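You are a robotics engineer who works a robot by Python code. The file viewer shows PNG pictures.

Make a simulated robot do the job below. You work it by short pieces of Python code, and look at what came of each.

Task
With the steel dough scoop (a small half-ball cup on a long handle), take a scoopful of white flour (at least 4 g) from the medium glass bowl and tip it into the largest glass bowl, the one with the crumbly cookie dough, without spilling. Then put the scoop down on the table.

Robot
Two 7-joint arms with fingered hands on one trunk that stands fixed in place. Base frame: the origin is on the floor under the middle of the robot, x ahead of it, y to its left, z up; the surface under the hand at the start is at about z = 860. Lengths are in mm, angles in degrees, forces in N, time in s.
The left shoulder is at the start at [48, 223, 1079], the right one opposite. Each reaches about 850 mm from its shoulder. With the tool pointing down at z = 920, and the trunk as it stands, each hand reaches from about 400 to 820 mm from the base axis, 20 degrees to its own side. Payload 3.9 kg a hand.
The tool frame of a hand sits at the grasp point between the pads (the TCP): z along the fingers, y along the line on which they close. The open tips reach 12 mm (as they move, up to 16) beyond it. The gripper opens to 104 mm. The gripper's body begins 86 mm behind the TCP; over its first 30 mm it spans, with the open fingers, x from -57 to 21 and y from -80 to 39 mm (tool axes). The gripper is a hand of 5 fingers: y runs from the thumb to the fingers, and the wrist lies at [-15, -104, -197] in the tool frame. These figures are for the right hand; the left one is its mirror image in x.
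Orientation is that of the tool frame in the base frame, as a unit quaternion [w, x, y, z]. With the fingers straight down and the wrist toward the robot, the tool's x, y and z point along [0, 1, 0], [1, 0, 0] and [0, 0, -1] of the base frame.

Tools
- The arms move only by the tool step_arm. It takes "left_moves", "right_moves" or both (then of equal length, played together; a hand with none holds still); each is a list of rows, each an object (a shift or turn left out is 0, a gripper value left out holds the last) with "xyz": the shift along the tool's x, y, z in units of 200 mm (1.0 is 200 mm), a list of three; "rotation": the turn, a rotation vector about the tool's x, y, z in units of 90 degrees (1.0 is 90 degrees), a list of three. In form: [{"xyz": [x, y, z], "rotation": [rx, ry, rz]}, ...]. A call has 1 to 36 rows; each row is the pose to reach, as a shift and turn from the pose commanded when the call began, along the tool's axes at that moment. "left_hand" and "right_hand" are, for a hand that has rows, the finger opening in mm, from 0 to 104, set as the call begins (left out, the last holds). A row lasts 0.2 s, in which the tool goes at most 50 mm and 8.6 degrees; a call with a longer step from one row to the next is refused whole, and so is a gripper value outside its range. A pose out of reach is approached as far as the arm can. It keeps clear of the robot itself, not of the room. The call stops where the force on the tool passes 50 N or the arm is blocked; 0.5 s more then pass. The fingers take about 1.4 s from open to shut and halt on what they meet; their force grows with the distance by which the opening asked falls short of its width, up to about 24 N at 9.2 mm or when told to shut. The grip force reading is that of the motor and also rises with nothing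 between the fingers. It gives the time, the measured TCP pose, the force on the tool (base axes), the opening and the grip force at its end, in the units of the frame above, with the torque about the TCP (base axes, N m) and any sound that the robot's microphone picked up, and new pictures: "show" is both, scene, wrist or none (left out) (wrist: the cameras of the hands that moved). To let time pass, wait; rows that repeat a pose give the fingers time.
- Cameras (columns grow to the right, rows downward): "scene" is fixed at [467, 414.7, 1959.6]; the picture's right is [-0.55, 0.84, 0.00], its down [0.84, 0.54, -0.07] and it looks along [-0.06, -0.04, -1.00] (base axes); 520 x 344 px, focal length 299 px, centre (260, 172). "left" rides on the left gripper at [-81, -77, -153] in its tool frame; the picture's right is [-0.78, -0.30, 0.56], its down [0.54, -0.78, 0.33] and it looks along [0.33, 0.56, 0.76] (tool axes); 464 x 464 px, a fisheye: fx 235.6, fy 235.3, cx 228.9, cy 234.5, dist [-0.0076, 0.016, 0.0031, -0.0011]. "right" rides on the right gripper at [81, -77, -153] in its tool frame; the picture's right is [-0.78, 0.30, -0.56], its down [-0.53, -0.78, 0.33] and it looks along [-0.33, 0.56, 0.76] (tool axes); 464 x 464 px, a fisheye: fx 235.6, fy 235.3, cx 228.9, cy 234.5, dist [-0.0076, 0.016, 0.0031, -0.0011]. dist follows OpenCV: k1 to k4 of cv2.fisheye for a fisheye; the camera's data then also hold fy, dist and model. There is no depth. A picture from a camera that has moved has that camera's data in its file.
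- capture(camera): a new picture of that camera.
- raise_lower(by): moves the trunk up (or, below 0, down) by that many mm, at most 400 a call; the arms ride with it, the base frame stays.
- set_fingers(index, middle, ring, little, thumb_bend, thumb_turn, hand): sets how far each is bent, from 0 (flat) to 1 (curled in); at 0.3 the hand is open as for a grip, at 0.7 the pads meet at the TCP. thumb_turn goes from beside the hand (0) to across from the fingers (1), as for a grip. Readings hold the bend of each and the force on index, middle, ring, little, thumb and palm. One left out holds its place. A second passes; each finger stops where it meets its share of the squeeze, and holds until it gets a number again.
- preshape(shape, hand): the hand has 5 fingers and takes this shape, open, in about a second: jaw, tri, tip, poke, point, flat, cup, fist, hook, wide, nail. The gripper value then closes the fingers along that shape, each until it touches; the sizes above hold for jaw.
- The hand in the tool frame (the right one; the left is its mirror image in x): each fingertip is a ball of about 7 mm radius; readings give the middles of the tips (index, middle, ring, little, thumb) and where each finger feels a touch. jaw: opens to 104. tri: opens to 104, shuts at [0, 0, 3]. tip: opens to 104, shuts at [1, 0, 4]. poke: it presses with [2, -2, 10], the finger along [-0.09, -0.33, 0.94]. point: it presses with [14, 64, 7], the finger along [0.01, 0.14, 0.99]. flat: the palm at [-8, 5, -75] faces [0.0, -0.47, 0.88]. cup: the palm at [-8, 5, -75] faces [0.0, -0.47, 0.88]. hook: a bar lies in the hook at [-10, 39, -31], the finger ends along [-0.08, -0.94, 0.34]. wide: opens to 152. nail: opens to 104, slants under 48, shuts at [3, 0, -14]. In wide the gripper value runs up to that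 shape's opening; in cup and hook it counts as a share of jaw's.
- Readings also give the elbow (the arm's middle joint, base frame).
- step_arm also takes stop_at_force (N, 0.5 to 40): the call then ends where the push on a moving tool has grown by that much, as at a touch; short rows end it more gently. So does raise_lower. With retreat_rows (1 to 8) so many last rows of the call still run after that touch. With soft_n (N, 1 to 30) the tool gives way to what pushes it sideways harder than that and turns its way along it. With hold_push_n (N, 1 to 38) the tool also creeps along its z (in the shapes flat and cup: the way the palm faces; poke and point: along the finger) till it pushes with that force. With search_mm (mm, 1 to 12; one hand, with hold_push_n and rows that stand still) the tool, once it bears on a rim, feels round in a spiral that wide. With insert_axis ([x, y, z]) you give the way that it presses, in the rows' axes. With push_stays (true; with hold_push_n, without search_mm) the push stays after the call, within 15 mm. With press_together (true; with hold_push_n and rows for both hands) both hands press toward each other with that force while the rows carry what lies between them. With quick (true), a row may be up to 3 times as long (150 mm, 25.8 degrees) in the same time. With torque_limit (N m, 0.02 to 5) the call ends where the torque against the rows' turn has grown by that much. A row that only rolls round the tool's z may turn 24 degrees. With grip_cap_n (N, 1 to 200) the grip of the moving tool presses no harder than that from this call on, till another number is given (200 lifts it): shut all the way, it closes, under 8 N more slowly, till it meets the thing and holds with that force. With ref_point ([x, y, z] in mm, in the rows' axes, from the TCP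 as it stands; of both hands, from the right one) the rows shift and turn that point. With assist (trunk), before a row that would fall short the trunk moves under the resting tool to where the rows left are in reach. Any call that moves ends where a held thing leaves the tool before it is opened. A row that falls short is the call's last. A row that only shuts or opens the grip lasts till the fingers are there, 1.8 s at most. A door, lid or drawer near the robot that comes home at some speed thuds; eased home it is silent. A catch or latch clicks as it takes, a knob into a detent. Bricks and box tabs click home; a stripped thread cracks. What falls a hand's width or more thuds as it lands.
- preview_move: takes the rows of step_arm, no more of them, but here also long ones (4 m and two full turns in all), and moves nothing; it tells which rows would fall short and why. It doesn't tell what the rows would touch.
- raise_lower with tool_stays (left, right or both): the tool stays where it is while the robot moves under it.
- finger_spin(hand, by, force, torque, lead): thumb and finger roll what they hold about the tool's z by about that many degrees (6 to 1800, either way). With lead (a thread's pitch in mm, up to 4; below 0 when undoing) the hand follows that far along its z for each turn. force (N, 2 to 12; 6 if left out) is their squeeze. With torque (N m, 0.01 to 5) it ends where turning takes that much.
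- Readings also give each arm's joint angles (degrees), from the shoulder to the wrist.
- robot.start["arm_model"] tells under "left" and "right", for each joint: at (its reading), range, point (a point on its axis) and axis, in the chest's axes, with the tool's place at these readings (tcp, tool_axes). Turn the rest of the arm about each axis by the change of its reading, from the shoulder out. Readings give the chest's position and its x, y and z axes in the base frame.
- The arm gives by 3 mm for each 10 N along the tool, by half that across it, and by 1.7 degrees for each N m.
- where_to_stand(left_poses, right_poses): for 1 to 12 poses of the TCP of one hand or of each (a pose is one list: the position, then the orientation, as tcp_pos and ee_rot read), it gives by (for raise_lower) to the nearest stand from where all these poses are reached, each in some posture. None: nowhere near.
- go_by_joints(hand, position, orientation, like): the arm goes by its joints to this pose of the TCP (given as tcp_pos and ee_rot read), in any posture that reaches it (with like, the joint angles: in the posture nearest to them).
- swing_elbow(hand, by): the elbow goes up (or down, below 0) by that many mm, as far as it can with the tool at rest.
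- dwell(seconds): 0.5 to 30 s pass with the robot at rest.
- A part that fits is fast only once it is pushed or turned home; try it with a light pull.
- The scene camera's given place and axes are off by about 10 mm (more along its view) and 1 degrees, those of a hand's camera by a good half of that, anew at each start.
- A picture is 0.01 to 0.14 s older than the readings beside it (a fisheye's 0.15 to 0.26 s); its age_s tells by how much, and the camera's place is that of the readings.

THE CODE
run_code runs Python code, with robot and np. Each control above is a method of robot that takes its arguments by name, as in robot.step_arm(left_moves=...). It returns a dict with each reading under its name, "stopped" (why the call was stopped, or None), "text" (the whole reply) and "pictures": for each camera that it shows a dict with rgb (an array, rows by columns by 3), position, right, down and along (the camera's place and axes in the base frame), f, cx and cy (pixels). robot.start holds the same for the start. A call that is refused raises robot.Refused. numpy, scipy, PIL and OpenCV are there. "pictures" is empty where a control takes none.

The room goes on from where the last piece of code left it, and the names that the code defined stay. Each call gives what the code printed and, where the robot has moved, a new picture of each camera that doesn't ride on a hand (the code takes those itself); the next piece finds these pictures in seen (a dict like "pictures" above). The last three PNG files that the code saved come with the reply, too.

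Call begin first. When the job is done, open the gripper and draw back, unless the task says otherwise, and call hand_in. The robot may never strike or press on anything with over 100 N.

Request:
begin()

```text
The code runs in /workdir/runs/start0.
time_s: 0.0
left_tcp_pos: [380.6, 397.7, 1136.4]
left_ee_rot: [0.001, 0.707, 0.708, -0.001]
left_wrist_force: [0.1, -0.1, 0.4]
left_torque: [0.0, -0.02, 0.01]
left_gripper_width: 103.6
left_grasp_force: 0.1
left_shape: jaw
left_bend: [0.3, 0.3, 0.3, 0.3, 0.3, 0.97]
left_finger forces: [0.0, 0.0, 0.1, 0.0, 0.0, 0.1]
left_fingertips: [[-5.8, 57.3, 3.9], [10.3, 59.9, 3.8], [28.2, 60.6, 0.3], [43.2, 56.8, -18.9], [0.0, -58.5, 2.2]]
left_joint angles: [91.9, 72.4, -25.8, 111.0, 86.4, -115.4, 30.9]
left_elbow: [153.9, 534.1, 1087.3]
right_tcp_pos: [428.9, 81.4, 1128.8]
right_ee_rot: [0.001, 0.707, 0.707, -0.002]
right_wrist_force: [0.5, -0.1, -0.4]
right_torque: [0.0, 0.01, -0.03]
right_gripper_width: 103.6
right_grasp_force: 0.0
right_shape: jaw
right_bend: [0.3, 0.3, 0.3, 0.3, 0.3, 0.97]
right_finger forces: [0.0, 0.1, 0.0, 0.0, 0.1, 0.1]
right_fingertips: [[5.4, 58.6, 2.4], [-11.0, 59.2, 4.0], [-28.2, 59.2, 0.2], [-43.0, 56.5, -19.1], [0.3, -59.0, 2.1]]
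right_joint angles: [125.5, 3.8, -73.8, 91.3, -99.0, 105.5, -94.9]
right_elbow: [334.7, -225.5, 1239.9]
trunk travel left (down, up): [-200.0, 191.0]
chest position: [9.0, 1.7, 1082.0]
chest axes: [[0.9912, 0.0001, -0.1324], [-0.0004, 1.0, -0.0023], [0.1324, 0.0023, 0.9912]]
at 0 s; pictures: scene
```

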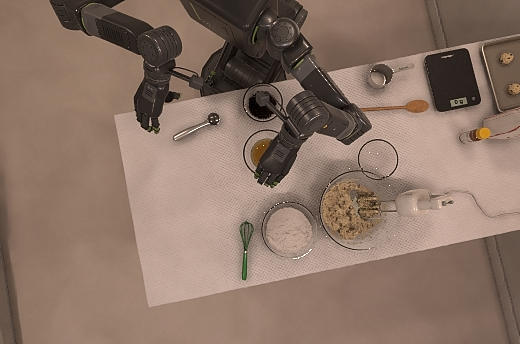

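```python
import numpy as np, cv2
from PIL import Image
print(robot.start.keys())
print(robot.start['arm_model'])
pics = robot.start['pictures']
for k,v in pics.items():
    print(k, {a:b for a,b in v.items() if a!='rgb'})
def save(p,name,scale=2,crop=None):
    im=p['rgb'] if isinstance(p,dict) else p
    if crop: 
        x0,y0,x1,y1=crop; im=im[y0:y1,x0:x1]
    im=cv2.resize(np.asarray(im),None,fx=scale,fy=scale,interpolation=cv2.INTER_CUBIC)
    Image.fromarray(im).save(name)
save(pics['scene'],'scene.png',3)
l=robot.capture(camera='left'); r=robot.capture(camera='right')
print(l.keys())
print({a:b for a,b in l.items() if a not in('rgb','pictures')})
```

```text
dict_keys(['stopped', 'text', 'time_s', 'left_tcp_pos', 'left_ee_rot', 'left_wrist_force', 'left_torque', 'left_gripper_width', 'left_grasp_force', 'left_shape', 'left_bend', 'left_finger forces', 'left_fingertips', 'left_joint angles', 'left_elbow', 'right_tcp_pos', 'right_ee_rot', 'right_wrist_force', 'right_torque', 'right_gripper_width', 'right_grasp_force', 'right_shape', 'right_bend', 'right_finger forces', 'right_fingertips', 'right_joint angles', 'right_elbow', 'trunk travel left (down, up)', 'chest position', 'chest axes', 'pictures', 'arm_model'])
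{'left': {'at': [91.87, 72.4, -25.84, 110.95, 86.4, -115.41, 30.86], 'range': [[-66.0, 170.0], [-23.0, 147.0], [-147.0, 147.0], [2.0, 144.0], [-164.0, 164.0], [-115.0, 115.0], [-172.0, 172.0]], 'point': [[38.7, 151.1, 0.8], [38.7, 220.6, 1.0], [68.3, 314.3, 2.2], [145.3, 530.2, 23.3], [178.0, 502.0, 112.2], [229.7, 406.2, 286.6], [268.3, 406.4, 247.5]], 'axis': [[0.0003, -1.0, -0.0022], [-0.0338, -0.0022, 0.9994], [-0.3019, -0.9532, -0.0123], [0.8722, -0.271, -0.4072], [-0.2513, 0.4658, -0.8485], [-0.364, -0.8577, -0.363], [-0.7023, -0.0033, 0.7119]], 'slides': [False, False, False, False, False, False, False], 'tcp': [359.3, 392.0, 104.9], 'tool_axes': [[-0.0014, 1.0, 0.0033], [0.9912, 0.0009, 0.1324], [0.1324, 0.0035, -0.9912]]}, 'right': {'at': [125.51, 3.77, -73.83, 91.31, -98.98, 105.52, -94.93], 'range': [[-66.0, 170.0], [-23.0, 147.0], [-147.0, 147.0], [2.0, 144.0], [-164.0, 164.0], [-115.0, 115.0], [-172.0, 172.0]], 'point': [[38.8, -156.0, 0.2], [38.8, -225.5, 0.0], [118.6, -232.0, 57.0], [302.5, -228.2, 195.4], [306.1, -136.3, 231.6], [279.5, 60.9, 283.4], [318.1, 61.1, 244.2]], 'axis': [[0.0003, -1.0, -0.0022], [0.5818, 0.002, -0.8133], [0.8116, -0.0668, 0.5804], [-0.5736, -0.2798, 0.7699], [-0.1295, 0.959, 0.2521], [-0.7094, 0.088, -0.6993], [0.7022, 0.0029, -0.712]], 'slides': [False, False, False, False, False, False, False], 'tcp': [409.1, 76.6, 101.8], 'tool_axes': [[-0.0006, 1.0, 0.0035], [0.9912, 0.0001, 0.1323], [0.1323, 0.0035, -0.9912]]}}
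scene {'position': array([ 467. ,  414.7, 1959.6]), 'right': array([-0.5452,  0.8383,  0.    ]), 'down': array([ 0.836 ,  0.5438, -0.0734]), 'along': array([-0.0615, -0.04  , -0.9973]), 'f': 298.7, 'cx': 260.0, 'cy': 172.0, 'age_s': 0.035}
right {'position': array([ 352.2,  164.6, 1281.5]), 'right': array([ 0.2975, -0.7766,  0.5553]), 'down': array([-0.7769, -0.5349, -0.3319]), 'along': array([ 0.5549, -0.3327, -0.7625]), 'f': 235.6, 'cx': 228.9, 'cy': 234.5, 'fy': 235.3, 'dist': array([-0.0076,  0.016 ,  0.0031, -0.0011]), 'model': 'fisheye', 'age_s': 0.185}
left {'position': array([ 305.4,  315.6, 1290. ]), 'right': array([-0.2959, -0.7774, -0.555 ]), 'down': array([-0.7775,  0.5336, -0.3328]), 'along': array([ 0.5548,  0.333 , -0.7624]), 'f': 235.6, 'cx': 228.9, 'cy': 234.5, 'fy': 235.3, 'dist': array([-0.0076,  0.016 ,  0.0031, -0.0011]), 'model': 'fisheye', 'age_s': 0.173}
dict_keys(['stopped', 'text', 'taken', 'pictures'])
{'stopped': None, 'text': 'taken', 'taken': ''}
at 0 s; pictures: scene.png
```

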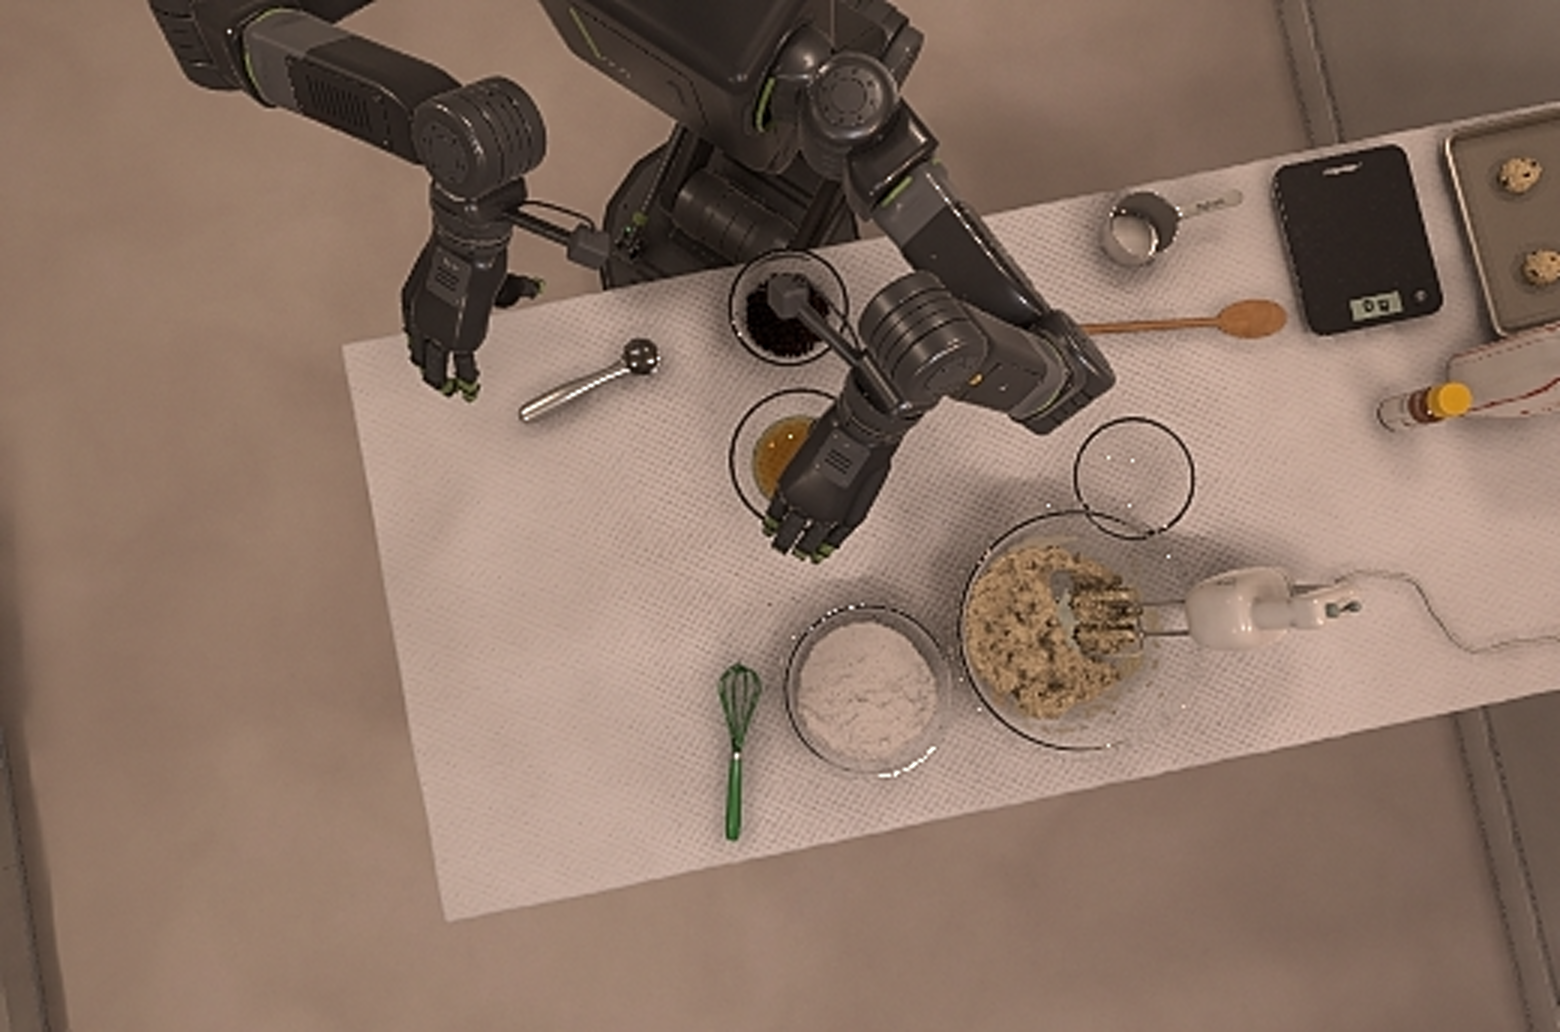

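```python
from scipy.spatial.transform import Rotation as Rot
def ray(p,u,v):
    if p.get('model')=='fisheye':
        K=np.array([[p['f'],0,p['cx']],[0,p['fy'],p['cy']],[0,0,1.]])
        x=(u-p['cx'])/p['f']; y=(v-p['cy'])/p['fy']
        td=np.hypot(x,y); k=p['dist']; th=td
        for i in range(20):
            g=th*(1+k[0]*th**2+k[1]*th**4+k[2]*th**6+k[3]*th**8)-td
            dg=1+3*k[0]*th**2+5*k[1]*th**4+7*k[2]*th**6+9*k[3]*th**8
            th-=g/dg
        s=np.sin(th)/max(td,1e-9)
        d=np.array([x*s,y*s,np.cos(th)])
    else:
        d=np.array([(u-p['cx'])/p['f'],(v-p['cy'])/p['f'],1.])
    w=d[0]*np.array(p['right'])+d[1]*np.array(p['down'])+d[2]*np.array(p['along'])
    return w/np.linalg.norm(w)
def onz(p,u,v,z):
    d=ray(p,u,v); o=np.array(p['position']); return o+d*(z-o[2])/d[2]
def proj(p,P):
    P=np.atleast_2d(np.array(P,float))-np.array(p['position'])
    x=P@np.array(p['right']); y=P@np.array(p['down']); z=P@np.array(p['along'])
    if p.get('model')=='fisheye':
        r=np.hypot(x,y); th=np.arctan2(r,z); k=p['dist']
        td=th*(1+k[0]*th**2+k[1]*th**4+k[2]*th**6+k[3]*th**8)
        return np.stack([p['cx']+p['f']*td*x/np.maximum(r,1e-9),p['cy']+p['fy']*td*y/np.maximum(r,1e-9)],1)
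    return np.stack([p['cx']+p['f']*x/z,p['cy']+p['f']*y/z],1)
def tri(obs):
    A=np.zeros((3,3));b=np.zeros(3)
    for p,u,v in obs:
        d=ray(p,u,v);M=np.eye(3)-np.outer(d,d);A+=M;b+=M@np.array(p['position'])
    X=np.linalg.solve(A,b)
    return X,[np.round(proj(p,X)[0]-[u,v],1) for p,u,v in obs]
np.set_printoptions(precision=3,suppress=True)
S0=pics['scene']
for n,(u,v,z) in dict(cup=(642,356,875),hend=(523,416,868),flour=(868,690,900),dough=(1078,630,960),t1=(343,347,860),t2=(446,920,860),t3=(1556,690,860),t4=(1556,103,860),choc=(789,308,910),egg=(800,460,910),empty=(1134,478,910),whisk1=(740,665,870),whisk2=(733,838,870),mixer=(1240,608,950)).items():
    print(n,onz(S0,(u-1)/3,(v-1)/3,z))
L0=l['pictures']['left'];R0=r['pictures']['right']
save(L0,'l.png',2);save(R0,'r.png',2)
```

```text
cup [326.886 119.624 875.   ]
hend [468.374  36.513 868.   ]
flour [516.2   568.039 900.   ]
dough [331.167 719.    960.   ]
t1 [ 518.87  -203.562  860.   ]
t2 [1020.146  298.55   860.   ]
t3 [  62.997 1273.529  860.   ]
t4 [-582.226  909.805  860.   ]
choc [187.14  244.066 910.   ]
egg [333.518 354.623 910.   ]
empty [136.892 696.144 910.   ]
whisk1 [576.582 427.069 870.   ]
whisk2 [751.404 531.682 870.   ]
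mixer [209.901 861.462 950.   ]
at 0 s; pictures: l.png, r.png
```

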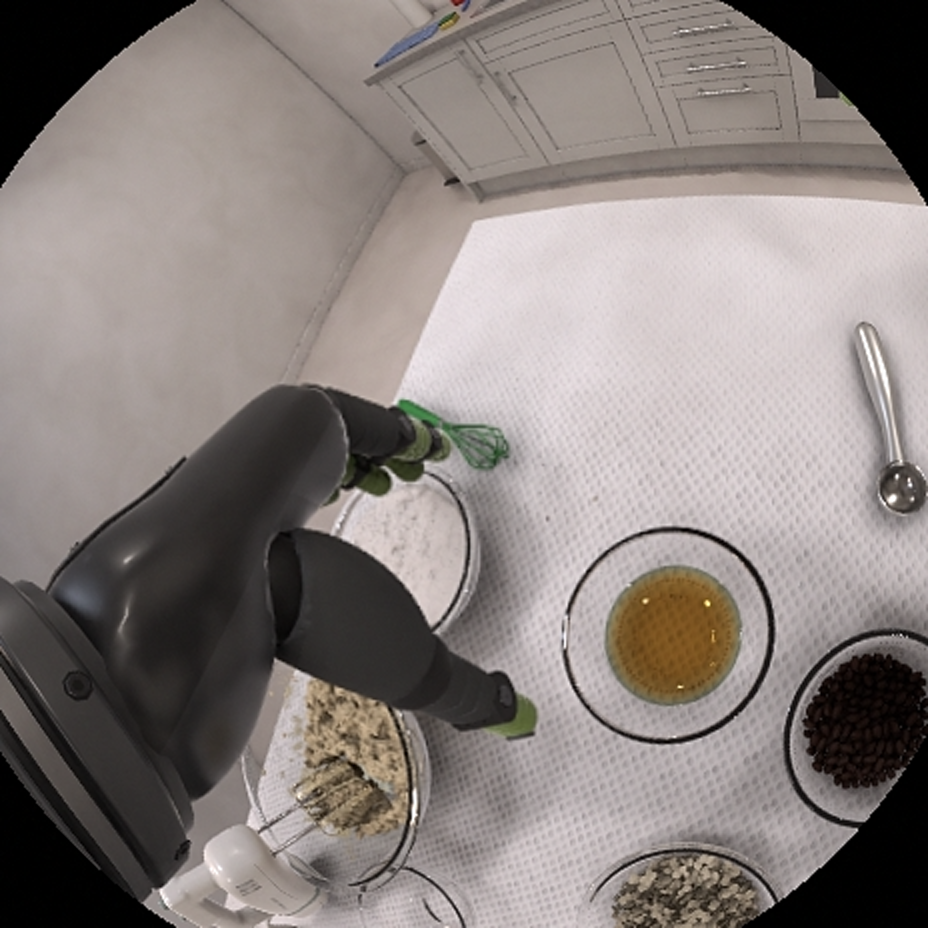

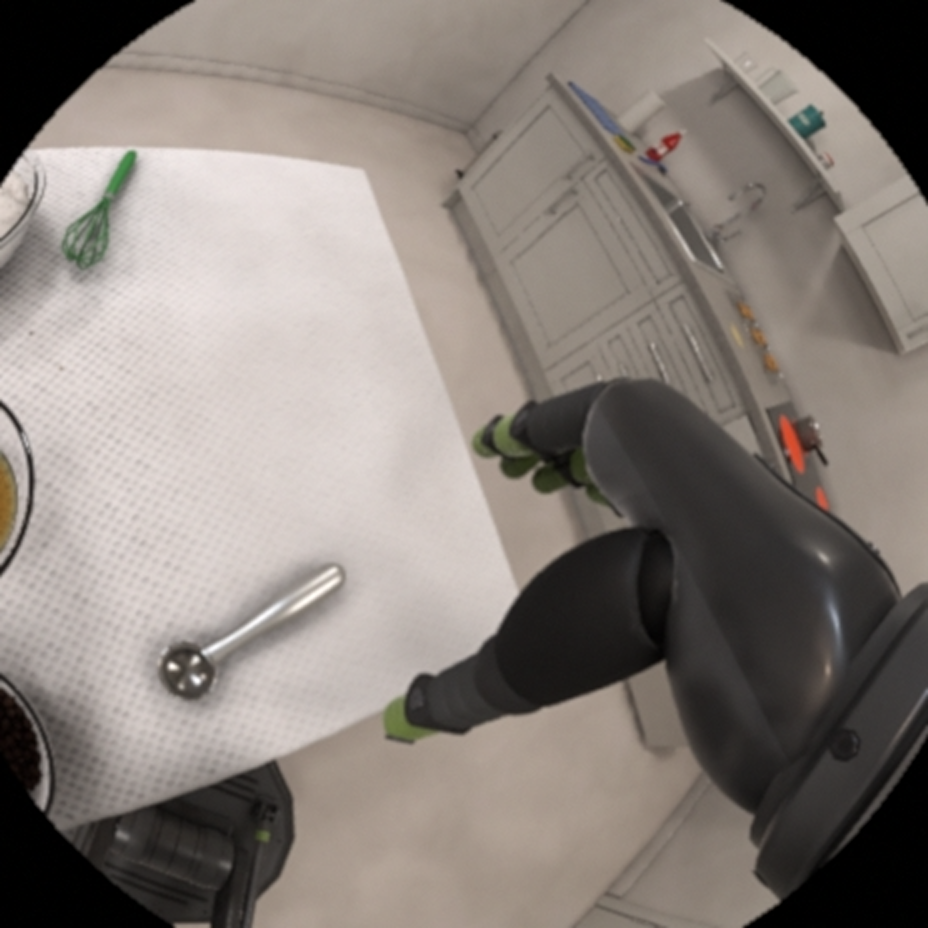

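```python
def h(u,v,s=2): return ((u+.5)/s-.5,(v+.5)/s-.5)
print(tri([(L0,*h(902,488)),(R0,*h(187,670))]))
print(tri([(L0,*h(864,324)),(R0,*h(343,571))]))
print(tri([(L0,*h(902,488)),(R0,*h(187,670)),(S0,*h(642,356,3))]))
print(tri([(L0,*h(864,324)),(R0,*h(343,571)),(S0,*h(521,417,3))]))
print('corner',tri([(L0,*h(473,221)),(R0,*h(364,170)),(S0,*h(446,920,3))]))
def q2R(q): return Rot.from_quat([q[1],q[2],q[3],q[0]]).as_matrix()
def R2q(R):
    x,y,z,w=Rot.from_matrix(R).as_quat(); return [float(w),float(x),float(y),float(z)]
def Rz(a): return Rot.from_euler('z',a,degrees=True).as_matrix()
def Rx(a): return Rot.from_euler('x',a,degrees=True).as_matrix()
def Ry(a): return Rot.from_euler('y',a,degrees=True).as_matrix()
RD=np.array([[0,1,0],[1,0,0],[0,0,-1.]]).T
ST=dict(robot.start)
def pose(hand): return np.array(ST[hand+'_tcp_pos'],float),q2R(ST[hand+'_ee_rot'])
for yaw in (60,-120):
    R=Rz(yaw)@RD
    print(yaw,robot.where_to_stand(left_poses=[[425,62,870]+R2q(R),[425,62,970]+R2q(R)]))
```

```text
(array([334.624, 145.334, 910.617]), [array([-1.1, -0.9]), array([-0.2,  1.5])])
(array([466.928,  66.27 , 906.499]), [array([-1. , -0.8]), array([-0.3,  1.3])])
(array([333.995, 141.717, 917.826]), [array([ 2. , -3.3]), array([1.9, 3.3]), array([2.2, 2. ])])
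(array([471.046,  55.978, 896.28 ]), [array([ 0.3, -1.7]), array([3.6, 2.9]), array([2.5, 1.7])])
corner (array([1001.794,  310.555,  887.399]), [array([-0.8, -1.6]), array([1.6, 1.9]), array([2.9, 0.3])])
60 {'stopped': None, 'text': 'by: 100.0', 'by': 100.0, 'pictures': {}}
-120 {'stopped': None, 'text': 'by: 100.0', 'by': 100.0, 'pictures': {}}
at 0 s; pictures: scene
```

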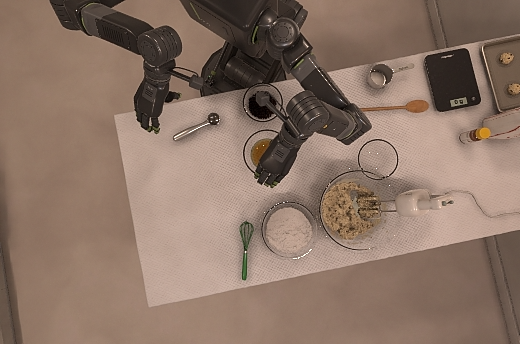

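```python
import time
def upd(r):
    for k,v in r.items():
        if k.startswith('left_') or k.startswith('right_') or k.startswith('chest') or k.startswith('trunk') or k=='time_s': ST[k]=v
    return r
def mkrows(hand,poses,base=None):
    p0,R0_=base if base is not None else pose(hand)
    rows=[]
    for p,R in poses:
        rows.append(dict(xyz=[float(a) for a in R0_.T@(np.array(p)-p0)/200.],rotation=[float(a) for a in Rot.from_matrix(R0_.T@R).as_rotvec(degrees=True)/90.]))
    return rows
def interp(p0,R0_,p,R,step=30,astep=6):
    p=np.array(p,float)
    rv=Rot.from_matrix(R0_.T@R).as_rotvec(degrees=True)
    n=int(max(1,np.ceil(np.linalg.norm(p-p0)/step),np.ceil(np.linalg.norm(rv)/astep)))
    return [(p0+(p-p0)*i/n,R0_@Rot.from_rotvec(rv*i/n,degrees=True).as_matrix()) for i in range(1,n+1)]
def brief(r,hand):
    print('t',r.get('time_s'),'stopped',r['stopped'],'pos',r[hand+'_tcp_pos'],'F',r[hand+'_wrist_force'],'w',r[hand+'_gripper_width'],'J',r[hand+'_joint angles'],'elb',r[hand+'_elbow'])
    for k in r:
        if 'sound' in k or 'heard' in k: print(k,r[k])
def move(hand,p,R=None,step=30,astep=6,**kw):
    p0,R0_=pose(hand)
    if R is None: R=R0_
    ps=interp(p0,R0_,p,R,step,astep)
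    while ps:
        ch,ps=ps[:36],ps[36:]
        r=upd(robot.step_arm(**{hand+'_moves':mkrows(hand,ch)},**kw))
        if r['stopped']: break
    brief(r,hand)
    p1,R1=pose(hand)
    print(' err',np.round(p1-p,1),round(np.linalg.norm(Rot.from_matrix(R1.T@R).as_rotvec(degrees=True)),1))
    return r
def prev(hand,poses):
    r=robot.preview_move(**{hand+'_moves':mkrows(hand,poses)}); print(r['text']); return r
VIEWS=[]
def cap(cam,name=None,scale=2,crop=None):
    p=robot.capture(camera=cam)['pictures'][cam]
    p['cam']=cam
    if cam!='scene': p['tcp']=pose(cam)
    VIEWS.append(p)
    if name: save(p,name,scale,crop)
    return p
for p,c in((L0,'left'),(R0,'right')):
    p['cam']=c;p['tcp']=pose(c);VIEWS.append(p)
prev('left',[([560,560,1150],RD)])
prev('left',[([560,560,1150],RD),([600,680,1150],RD)])
prev('left',[([560,560,1150],Rz(30)@RD),([530,680,1150],Rz(45)@RD)])
```

```text
every row is in reach
left fingertips at the last pose, as now bent (base frame): [[617.0, 552.0, 1149.0], [618.0, 569.0, 1148.0], [619.0, 586.0, 1152.0], [616.0, 601.0, 1172.0], [500.0, 558.0, 1150.0]]
left hand would fall short: row 2 (row 2: the arm is stretched; short by 86.0 mm and 0.0 degrees; no clear posture reaches the last pose from here; with assist the robot looks for a place from which the rows are in reach)
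left fingertips at the last pose, as now bent (base frame): [[657.0, 672.0, 1150.0], [658.0, 689.0, 1149.0], [659.0, 706.0, 1153.0], [656.0, 721.0, 1172.0], [540.0, 678.0, 1151.0]]
every row is in reach
left fingertips at the last pose, as now bent (base frame): [[574.0, 715.0, 1150.0], [563.0, 728.0, 1149.0], [552.0, 740.0, 1153.0], [539.0, 749.0, 1172.0], [487.0, 636.0, 1151.0]]
at 0 s; pictures: scene
```

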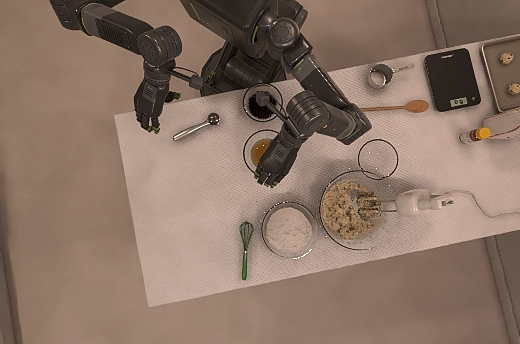

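```python
move('left',[540,540,1150],Rz(30)@RD)
L1=cap('left','l1.png')
move('left',[500,680,1150],Rz(60)@RD)
L2=cap('left','l2.png')
```

```text
t 2.1 stopped None pos [540.3, 542.7, 1151.3] F [0.6, -0.3, -0.7] w 103.6 J [108.5, 57.1, -48.7, 65.8, 51.2, -104.7, 21.6] elb [235.1, 489.0, 1129.6]
 err [0.3 2.7 1.3] 0.0
t 4.6 stopped None pos [499.1, 675.5, 1150.7] F [0.7, 0.5, -0.3] w 103.6 J [115.2, 57.2, -53.4, 46.2, 32.7, -101.1, 27.5] elb [224.7, 489.5, 1155.1]
 err [-0.9 -4.5  0.7] 0.4
at 5 s; pictures: scene, l1.png, l2.png
```

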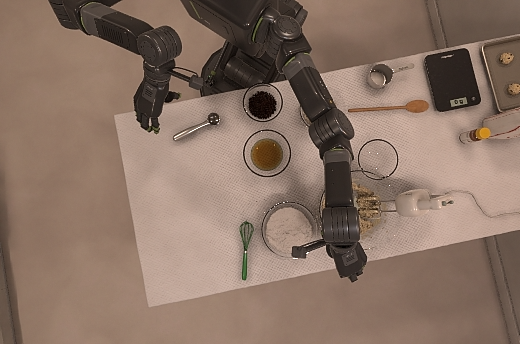

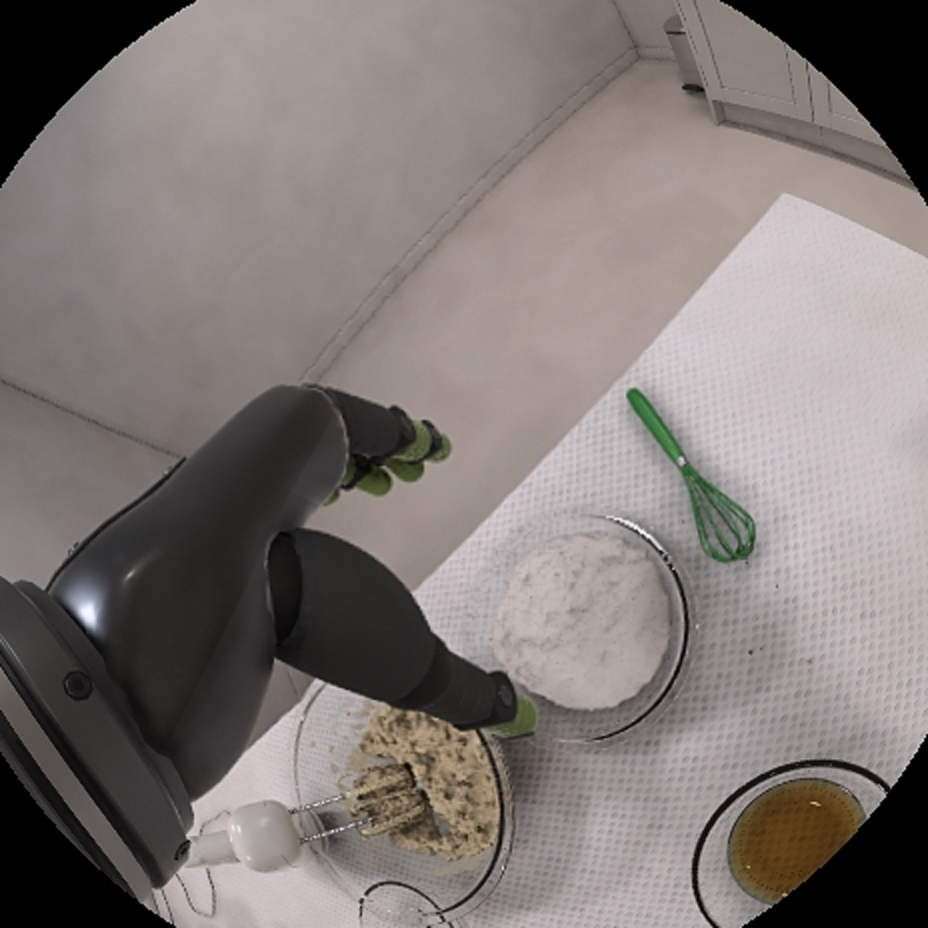

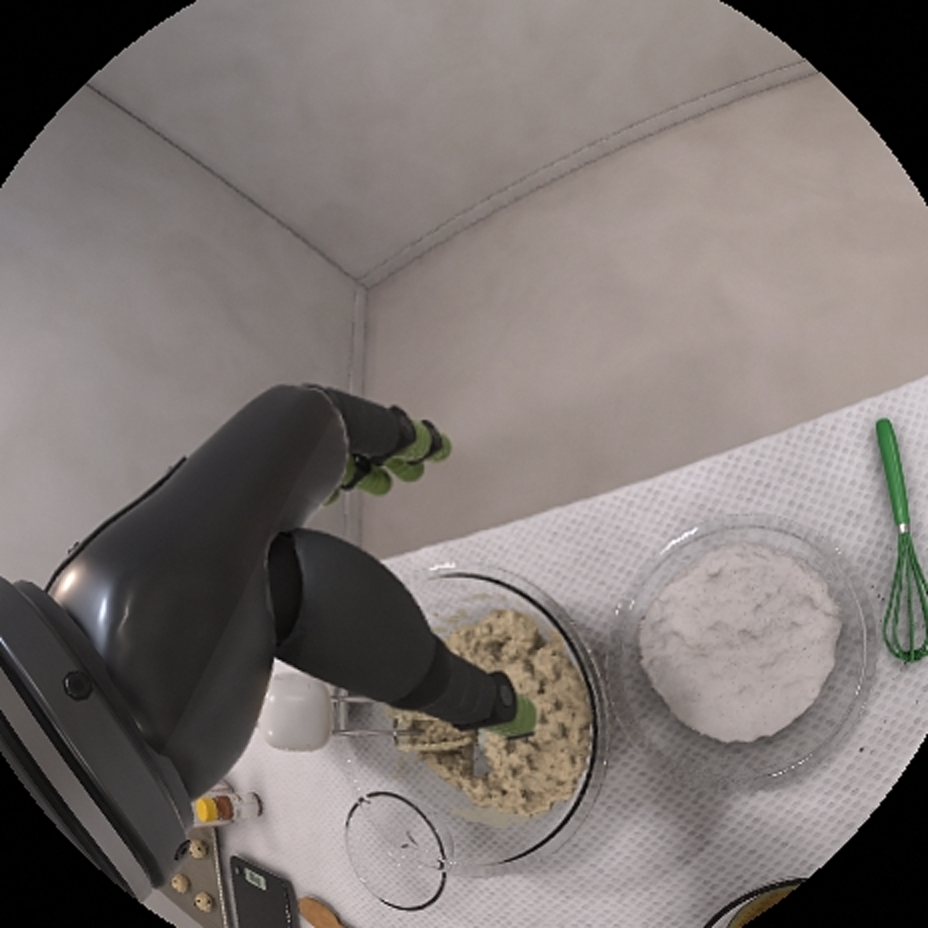

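```python
print('whisk end',tri([(L1,*h(633,394)),(L2,*h(883,424)),(R0,*h(132,156))]))
print('whisk end',tri([(L1,*h(633,394)),(L2,*h(883,424))]))
print('ferrule',tri([(L1,*h(683,461)),(L2,*h(903,528))]))
print('speck',tri([(L1,*h(751,652)),(L2,*h(861,749)),(L0,*h(548,519))]))
print('corner',tri([(L1,*h(784,193)),(L0,*h(473,221))]))
move('left',[480,560,1120],Rz(60)@RD)
L3=cap('left','l3.png')
move('left',[430,430,1090],Rz(60)@RD)
L4=cap('left','l4.png')
```

```text
whisk end (array([744.396, 538.785, 897.041]), [array([-1. ,  0.7]), array([-0.4,  1.2]), array([ 1.5, -0.5])])
whisk end (array([750.117, 538.424, 889.879]), [array([-0. , -0.2]), array([-0.1,  0.2])])
ferrule (array([672.128, 489.966, 892.13 ]), [array([ 0., -0.]), array([-0.,  0.])])
speck (array([502.391, 426.445, 865.067]), [array([0.1, 0.3]), array([-1.6,  0.2]), array([ 0.2, -1.4])])
corner (array([1038.133,  311.141,  859.716]), [array([-0.1,  0.2]), array([ 0. , -0.2])])
t 6.0 stopped None pos [480.2, 560.6, 1119.5] F [-0.2, -0.7, 0.2] w 103.6 J [101.1, 65.2, -50.6, 81.9, 44.5, -115.6, 51.5] elb [192.9, 514.5, 1114.9]
 err [ 0.2  0.6 -0.5] 0.1
t 7.7 stopped None pos [431.4, 427.6, 1093.2] F [0.3, 0.6, -0.8] w 103.6 J [135.7, 69.3, -97.9, 109.9, 72.7, -115.4, 87.2] elb [151.0, 521.2, 1172.1]
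 err [ 1.4 -2.4  3.2] 0.4
at 8 s; pictures: scene, l3.png, l4.png
```

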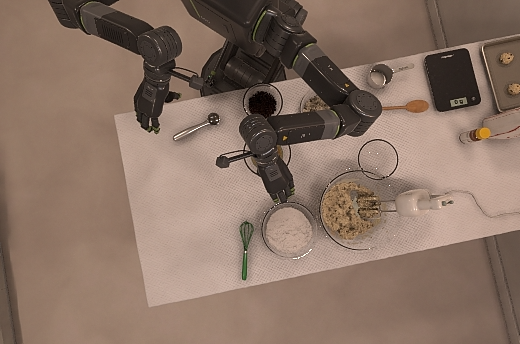

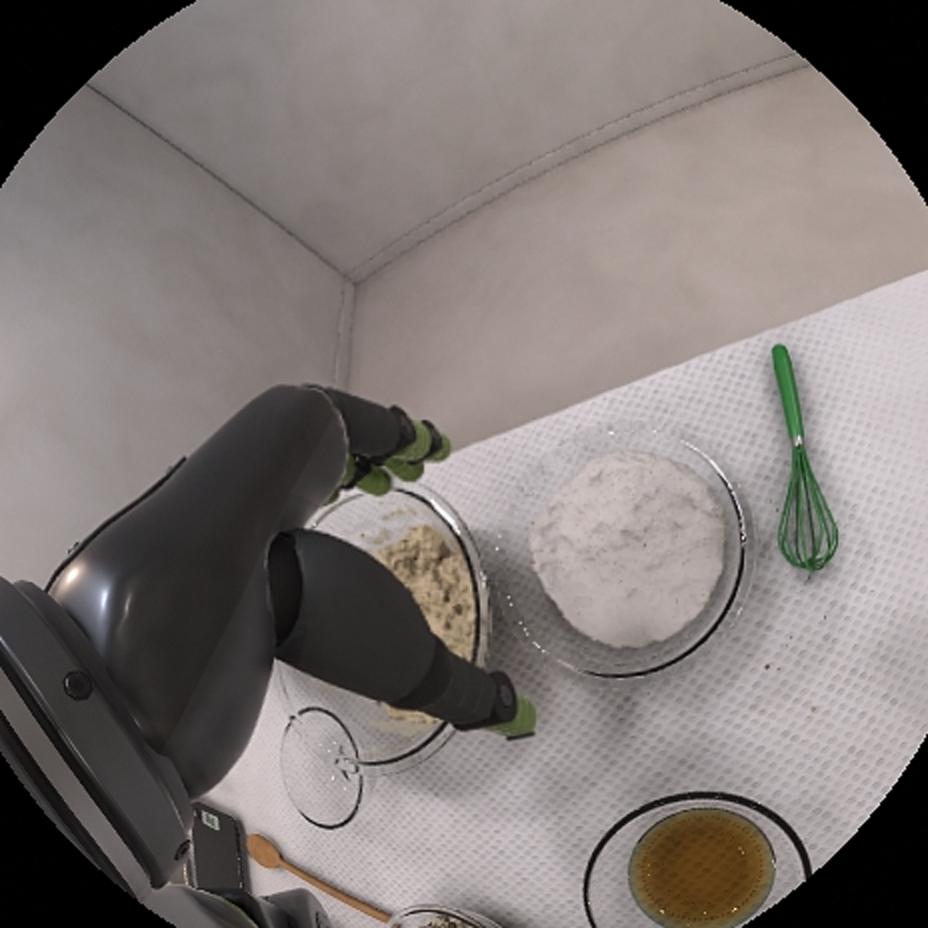

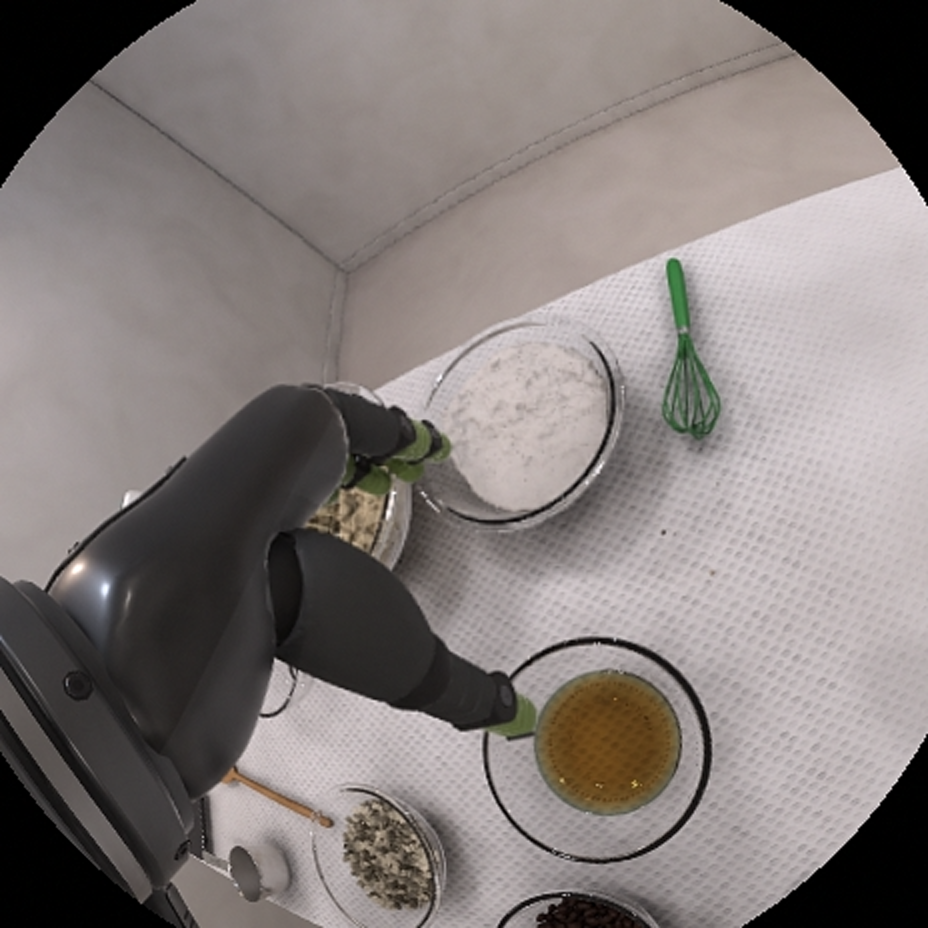

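```python
from scipy.optimize import least_squares
LV=[L0,L1,L2,L3,L4]
# hand mask
st=np.stack([cv2.cvtColor(p['rgb'],cv2.COLOR_RGB2GRAY).astype(float) for p in LV])
hm=np.zeros((464,464),np.uint8)
poly=(np.array([[0,570],[50,570],[180,445],[280,375],[330,378],[460,420],[460,470],[340,525],[420,590],[545,690],[545,745],[480,745],[280,680],[250,770],[200,820],[200,880],[330,928],[0,928]])/2).astype(np.int32)
cv2.fillPoly(hm,[poly],255)
yy,xx=np.mgrid[:464,:464]
maskL=((hm==0)&(np.hypot(xx-229,yy-234)<255)).astype(np.uint8)*255
sift=cv2.SIFT_create(contrastThreshold=0.015)
def feats(p,mask):
    g=cv2.cvtColor(p['rgb'],cv2.COLOR_RGB2GRAY)
    g=cv2.resize(g,None,fx=2,fy=2,interpolation=cv2.INTER_CUBIC)
    k,d=sift.detectAndCompute(g,cv2.resize(mask,None,fx=2,fy=2,interpolation=cv2.INTER_NEAREST))
    return np.array([h(*a.pt) for a in k]),d
def match(pa,pb,ratio=0.72,thr=3):
    for p in (pa,pb):
        if 'ft' not in p: p['ft']=feats(p,maskL)
    (ka,da),(kb,db)=pa['ft'],pb['ft']
    out=[]
    for m,n in cv2.BFMatcher().knnMatch(da,db,k=2):
        if m.distance<ratio*n.distance:
            X,e=tri([(pa,*ka[m.queryIdx]),(pb,*kb[m.trainIdx])])
            if np.abs(e).max()<thr and (X-pa['position'])@ray(pa,*ka[m.queryIdx])>50: out.append((ka[m.queryIdx],kb[m.trainIdx],X))
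    return out
M={}
for i in range(5):
    for j in range(i+1,5):
        M[i,j]=match(LV[i],LV[j]); print(i,j,len(M[i,j]))
for k,m in M.items():
    X=np.array([a[2] for a in m])
    if len(X)==0: continue
    s=np.hypot(X[:,0]-516,X[:,1]-568)<70
    print(k,'flour z',np.sort(np.round(X[s,2])))
```

```text
0 1 33
0 2 4
0 3 21
0 4 79
1 2 83
1 3 242
1 4 125
2 3 120
2 4 18
3 4 175
(0, 1) flour z []
(0, 2) flour z []
(0, 3) flour z [914. 915. 925. 925.]
(0, 4) flour z [909. 918. 919. 921. 923.]
(1, 2) flour z [910. 910. 928. 935. 936. 942. 943. 946.]
(1, 3) flour z [1004. 1015. 1025. 1025. 1029. 1030. 1031. 1031. 1036. 1037. 1037. 1038.
 1049. 1053. 1064. 1071. 1072. 1077. 1082. 1091. 1114. 1120. 1148. 1173.]
(1, 4) flour z [920. 920. 920.]
(2, 3) flour z [899. 905. 905. 911. 914. 917. 922. 923. 929.]
(2, 4) flour z [916. 923. 925.]
(3, 4) flour z [920. 921. 923. 924. 924. 927. 931. 933. 936.]
at 8 s; pictures: none, as the robot has not moved
```

```python
prev('right',[([430,-300,1130],RD)])
move('right',[430,-300,1130],RD)
move('left',[470,330,1100],Rz(20)@RD)
L5=cap('left','l5.png')
prev('left',[([470,200,1080],Rz(-10)@RD)])
move('left',[470,200,1080],Rz(-10)@RD)
L6=cap('left','l6.png')
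```

```text
every row is in reach
right fingertips at the last pose, as now bent (base frame): [[487.0, -295.0, 1127.0], [488.0, -312.0, 1126.0], [488.0, -329.0, 1130.0], [486.0, -344.0, 1149.0], [370.0, -301.0, 1128.0]]
t 11.5 stopped None pos [427.8, -300.4, 1132.2] F [-0.4, 0.4, 0.0] w 103.6 J [125.7, 66.6, -74.7, 113.3, -90.0, 98.4, -133.8] elb [173.7, -517.5, 1162.3]
 err [-2.2 -0.4  2.2] 0.3
t 14.0 stopped None pos [467.3, 330.8, 1098.3] F [0.3, -0.9, -0.5] w 103.6 J [130.7, 65.3, -91.7, 111.3, 80.3, -95.9, 61.8] elb [173.3, 513.6, 1177.6]
 err [-2.7  0.8 -1.7] 0.4
every row is in reach
left fingertips at the last pose, as now bent (base frame): [[528.0, 185.0, 1078.0], [532.0, 202.0, 1077.0], [536.0, 218.0, 1081.0], [535.0, 234.0, 1100.0], [414.0, 211.0, 1079.0]]
t 15.5 stopped None pos [471.0, 200.7, 1077.2] F [-0.2, 0.2, -0.4] w 103.6 J [127.6, 55.5, -91.1, 114.3, 87.6, -81.0, 50.8] elb [218.5, 483.2, 1190.8]
 err [ 1.   0.7 -2.8] 0.2
at 16 s; pictures: scene, l5.png, l6.png
```

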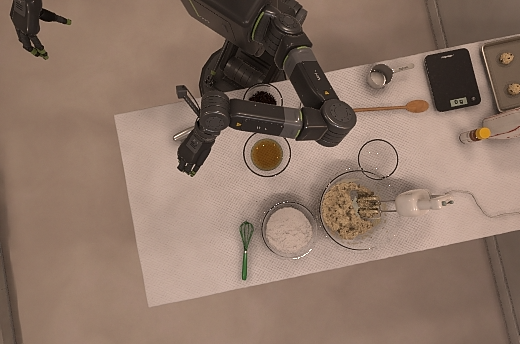

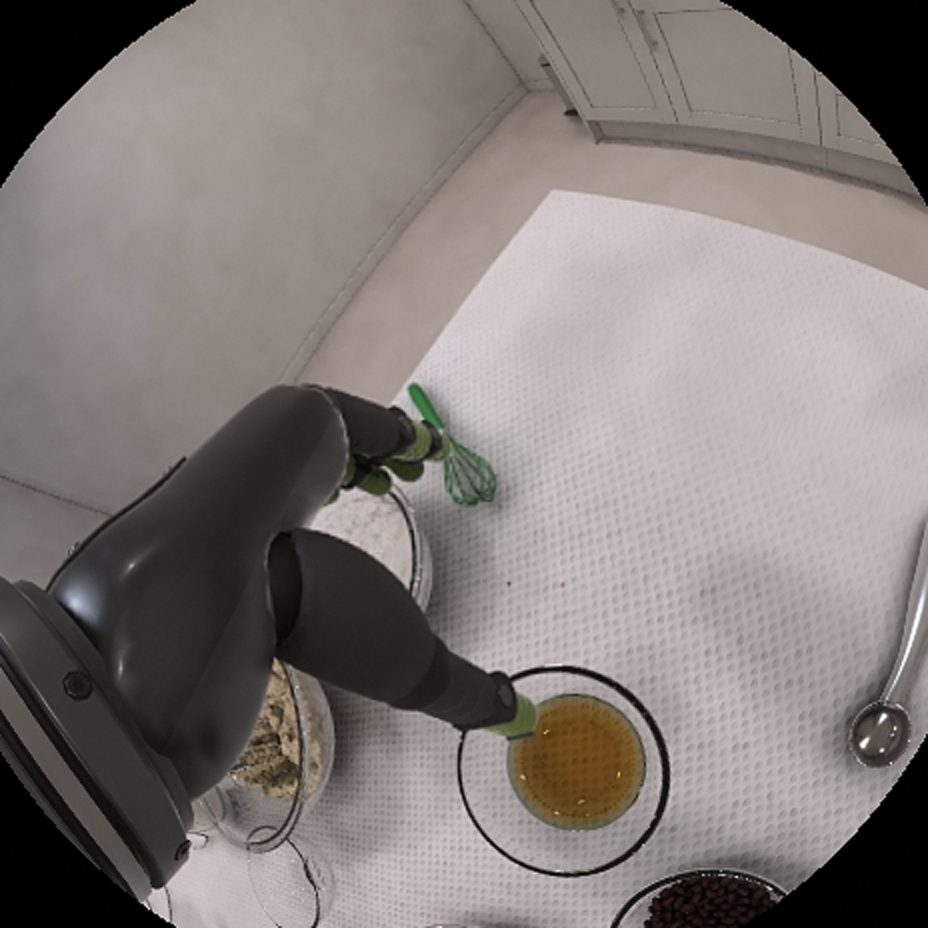

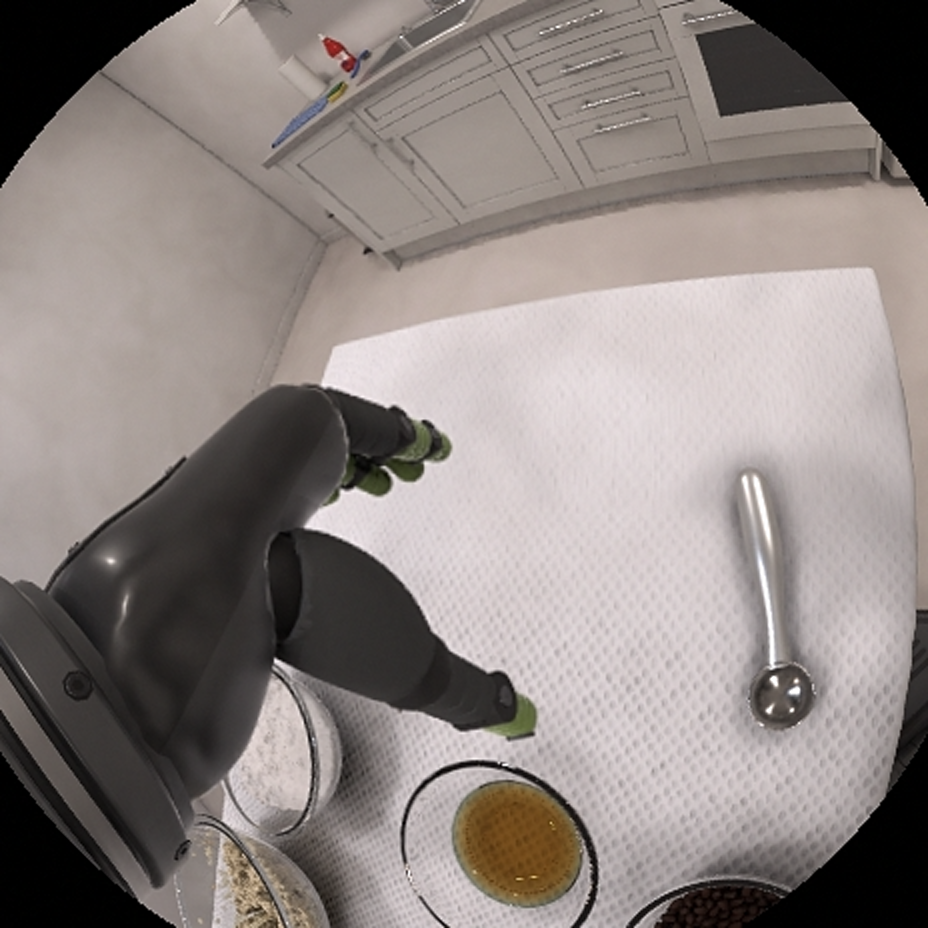

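```python
LV=[L0,L1,L2,L3,L4,L5,L6]
def allmatches(LV):
    for i in range(len(LV)):
        for j in range(i+1,len(LV)):
            if (i,j) not in M: M[i,j]=match(LV[i],LV[j])
allmatches(LV)
print({k:len(v) for k,v in M.items()})
def adj(p,c):
    q={k:v for k,v in p.items()}
    Rt=p['tcp'][1]
    dR=Rt@Rot.from_rotvec(c[3:6],degrees=True).as_matrix()@Rt.T
    q['position']=np.array(p['position'])+Rt@c[:3]
    for k in('right','down','along'): q[k]=dR@np.array(p[k])
    return q
def camrays(p,uv):
    return np.array([ray(p,*a) for a in uv])
def BA(LV):
    D={}
    for (i,j),m in M.items():
        if len(m)<5: continue
        D[i,j]=(camrays(LV[i],[a[0] for a in m]),camrays(LV[j],[a[1] for a in m]))
    def res(x):
        c=x[:6]; out=[]
        Q=[];
        for n,p in enumerate(LV):
            cc=c+x[6+6*n:12+6*n]
            Rt=p['tcp'][1]
            Q.append((np.array(p['position'])+Rt@cc[:3],Rt@Rot.from_rotvec(cc[3:],degrees=True).as_matrix()@Rt.T))
        for (i,j),(a,b) in D.items():
            a=a@Q[i][1].T;b=b@Q[j][1].T;t=Q[j][0]-Q[i][0];t/=np.linalg.norm(t)
            na=np.cross(t,a);nb=np.cross(t,b)
            e=(na*b).sum(1)/np.sqrt((na**2).sum(1)+(nb**2).sum(1))*235/0.3
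            out.append(np.sign(e)*np.sqrt(np.log1p(e**2)))
        out.append(c[:3]/4);out.append(c[3:]/0.5)
        out.append((x[6:].reshape(-1,6)/[.4,.4,.4,.07,.07,.07]).ravel())
        return np.concatenate(out)
    s=least_squares(res,np.zeros(6+6*len(LV)))
    print('cost',np.sum(res(0*s.x)**2)/2,s.cost,'c',s.x[:6],'sd',np.sqrt(np.diag(np.linalg.inv(s.jac.T@s.jac)))[:6])
    print(s.x[6:].reshape(-1,6))
    return s.x
xba=BA(LV); CL=xba[:6]
A=[adj(p,CL+xba[6+6*n:12+6*n]) for n,p in enumerate(LV)]
print('speck',tri([(A[1],*h(751,652)),(A[2],*h(861,749)),(A[0],*h(548,519)),(A[3],*h(768,667)),(A[4],*h(663,532)),(A[5],*h(509,583))]))
print('corner',tri([(A[1],*h(784,193)),(A[0],*h(473,221)),(A[5],*h(553,190)),(A[6],*h(334,347))]))
print('cup',tri([(A[0],*h(902,488)),(A[5],*h(880,733)),(A[6],*h(781,695))]))
print('hend',tri([(A[0],*h(864,324)),(A[6],*h(749,469))]))
```

```text
{(0, 1): 33, (0, 2): 4, (0, 3): 21, (0, 4): 79, (1, 2): 83, (1, 3): 242, (1, 4): 125, (2, 3): 120, (2, 4): 18, (3, 4): 175, (0, 5): 116, (0, 6): 137, (1, 5): 51, (1, 6): 7, (2, 5): 4, (2, 6): 1, (3, 5): 43, (3, 6): 1, (4, 5): 140, (4, 6): 54, (5, 6): 141}
cost 1632.754303756521 390.734857789476 c [ 2.116  6.933 -0.097  0.036  0.013  0.066] sd [0.666 0.725 3.993 0.078 0.075 0.104]
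[[ 0.317 -0.096  0.215 -0.02   0.097 -0.082]
 [-0.508  0.198  1.455  0.202  0.058  0.187]
 [-0.177  0.21   0.46  -0.069 -0.042 -0.089]
 [ 0.991  0.201 -0.718 -0.162 -0.024 -0.027]
 [-0.225  0.048 -0.186 -0.006 -0.087  0.11 ]
 [-0.917 -0.831 -1.173  0.047 -0.07  -0.018]
 [ 0.54   0.339 -0.054  0.01   0.069 -0.079]]
speck (array([506.543, 431.42 , 865.695]), [array([-0. , -0.1]), array([0.2, 0. ]), array([-0.1, -0. ]), array([-0.2, -0.1]), array([0.2, 0.1]), array([0. , 0.2])])
corner (array([1032.699,  314.912,  864.018]), [array([0., 0.]), array([0.4, 0.4]), array([-0.3, -0.4]), array([-0.1, -0. ])])
cup (array([341.549, 136.097, 883.242]), [array([-0.3, -0.1]), array([0.1, 0.2]), array([ 0.2, -0. ])])
hend (array([482.198,  52.066, 879.316]), [array([0., 0.]), array([-0., -0.])])
at 16 s; pictures: none, as the robot has not moved
```

```python
def crop(p,box,s=4,marks=None,grid=True):
    x0,y0,x1,y1=box
    im=cv2.resize(p['rgb'][y0:y1,x0:x1],None,fx=s,fy=s,interpolation=cv2.INTER_CUBIC).copy()
    if marks is not None:
        for P,col in marks:
            for u,v in proj(p,P):
                cv2.circle(im,(int(round((u-x0+.5)*s-.5)),int(round((v-y0+.5)*s-.5))),1,col,-1)
    if grid:
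        for u in range((x0//20+1)*20,x1,20):
            X=int((u-x0+.5)*s);cv2.line(im,(X,0),(X,6),(255,255,0),1);cv2.putText(im,str(u),(X-12,18),0,0.4,(255,255,0),1)
        for v in range((y0//20+1)*20,y1,20):
            Y=int((v-y0+.5)*s);cv2.line(im,(0,Y),(6,Y),(255,255,0),1);cv2.putText(im,str(v),(8,Y+4),0,0.4,(255,255,0),1)
    return im
def circ(c,r,n=60):
    t=np.linspace(0,2*np.pi,n,endpoint=False)
    return np.stack([c[0]+r*np.cos(t),c[1]+r*np.sin(t),c[2]+0*t],1)
def mosaic(ims,name,cols=2):
    H=max(i.shape[0] for i in ims);W=max(i.shape[1] for i in ims)
    rows=(len(ims)+cols-1)//cols
    o=np.zeros((H*rows,W*cols,3),np.uint8)
    for n,i in enumerate(ims): o[n//cols*H:n//cols*H+i.shape[0],n%cols*W:n%cols*W+i.shape[1]]=i
    Image.fromarray(o).save(name)
def fitcirc(obs,x0):
    def res(x):
        C=circ(x[:3],x[3],720);o=[]
        for p,pts in obs:
            U=proj(p,C)
            for a in pts: o.append(np.min(np.linalg.norm(U-np.array(a),axis=1)))
        return np.array(o)
    def res2(x):
        o=[]
        for p,pts in obs:
            for a in pts:
                P=onz(p,*a,x[2]); o.append(np.hypot(*(P[:2]-x[:2]))-x[3])
        return np.array(o)
    s=least_squares(res2,x0); return s.x,np.round(s.fun,1)
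mosaic([crop(A[1],(215,235,365,385),5),crop(A[2],(295,245,445,395),5),crop(A[3],(235,200,385,350),5),crop(A[4],(185,135,335,285),5)],'m.png')
```

```text
at 16 s; pictures: m.png
```

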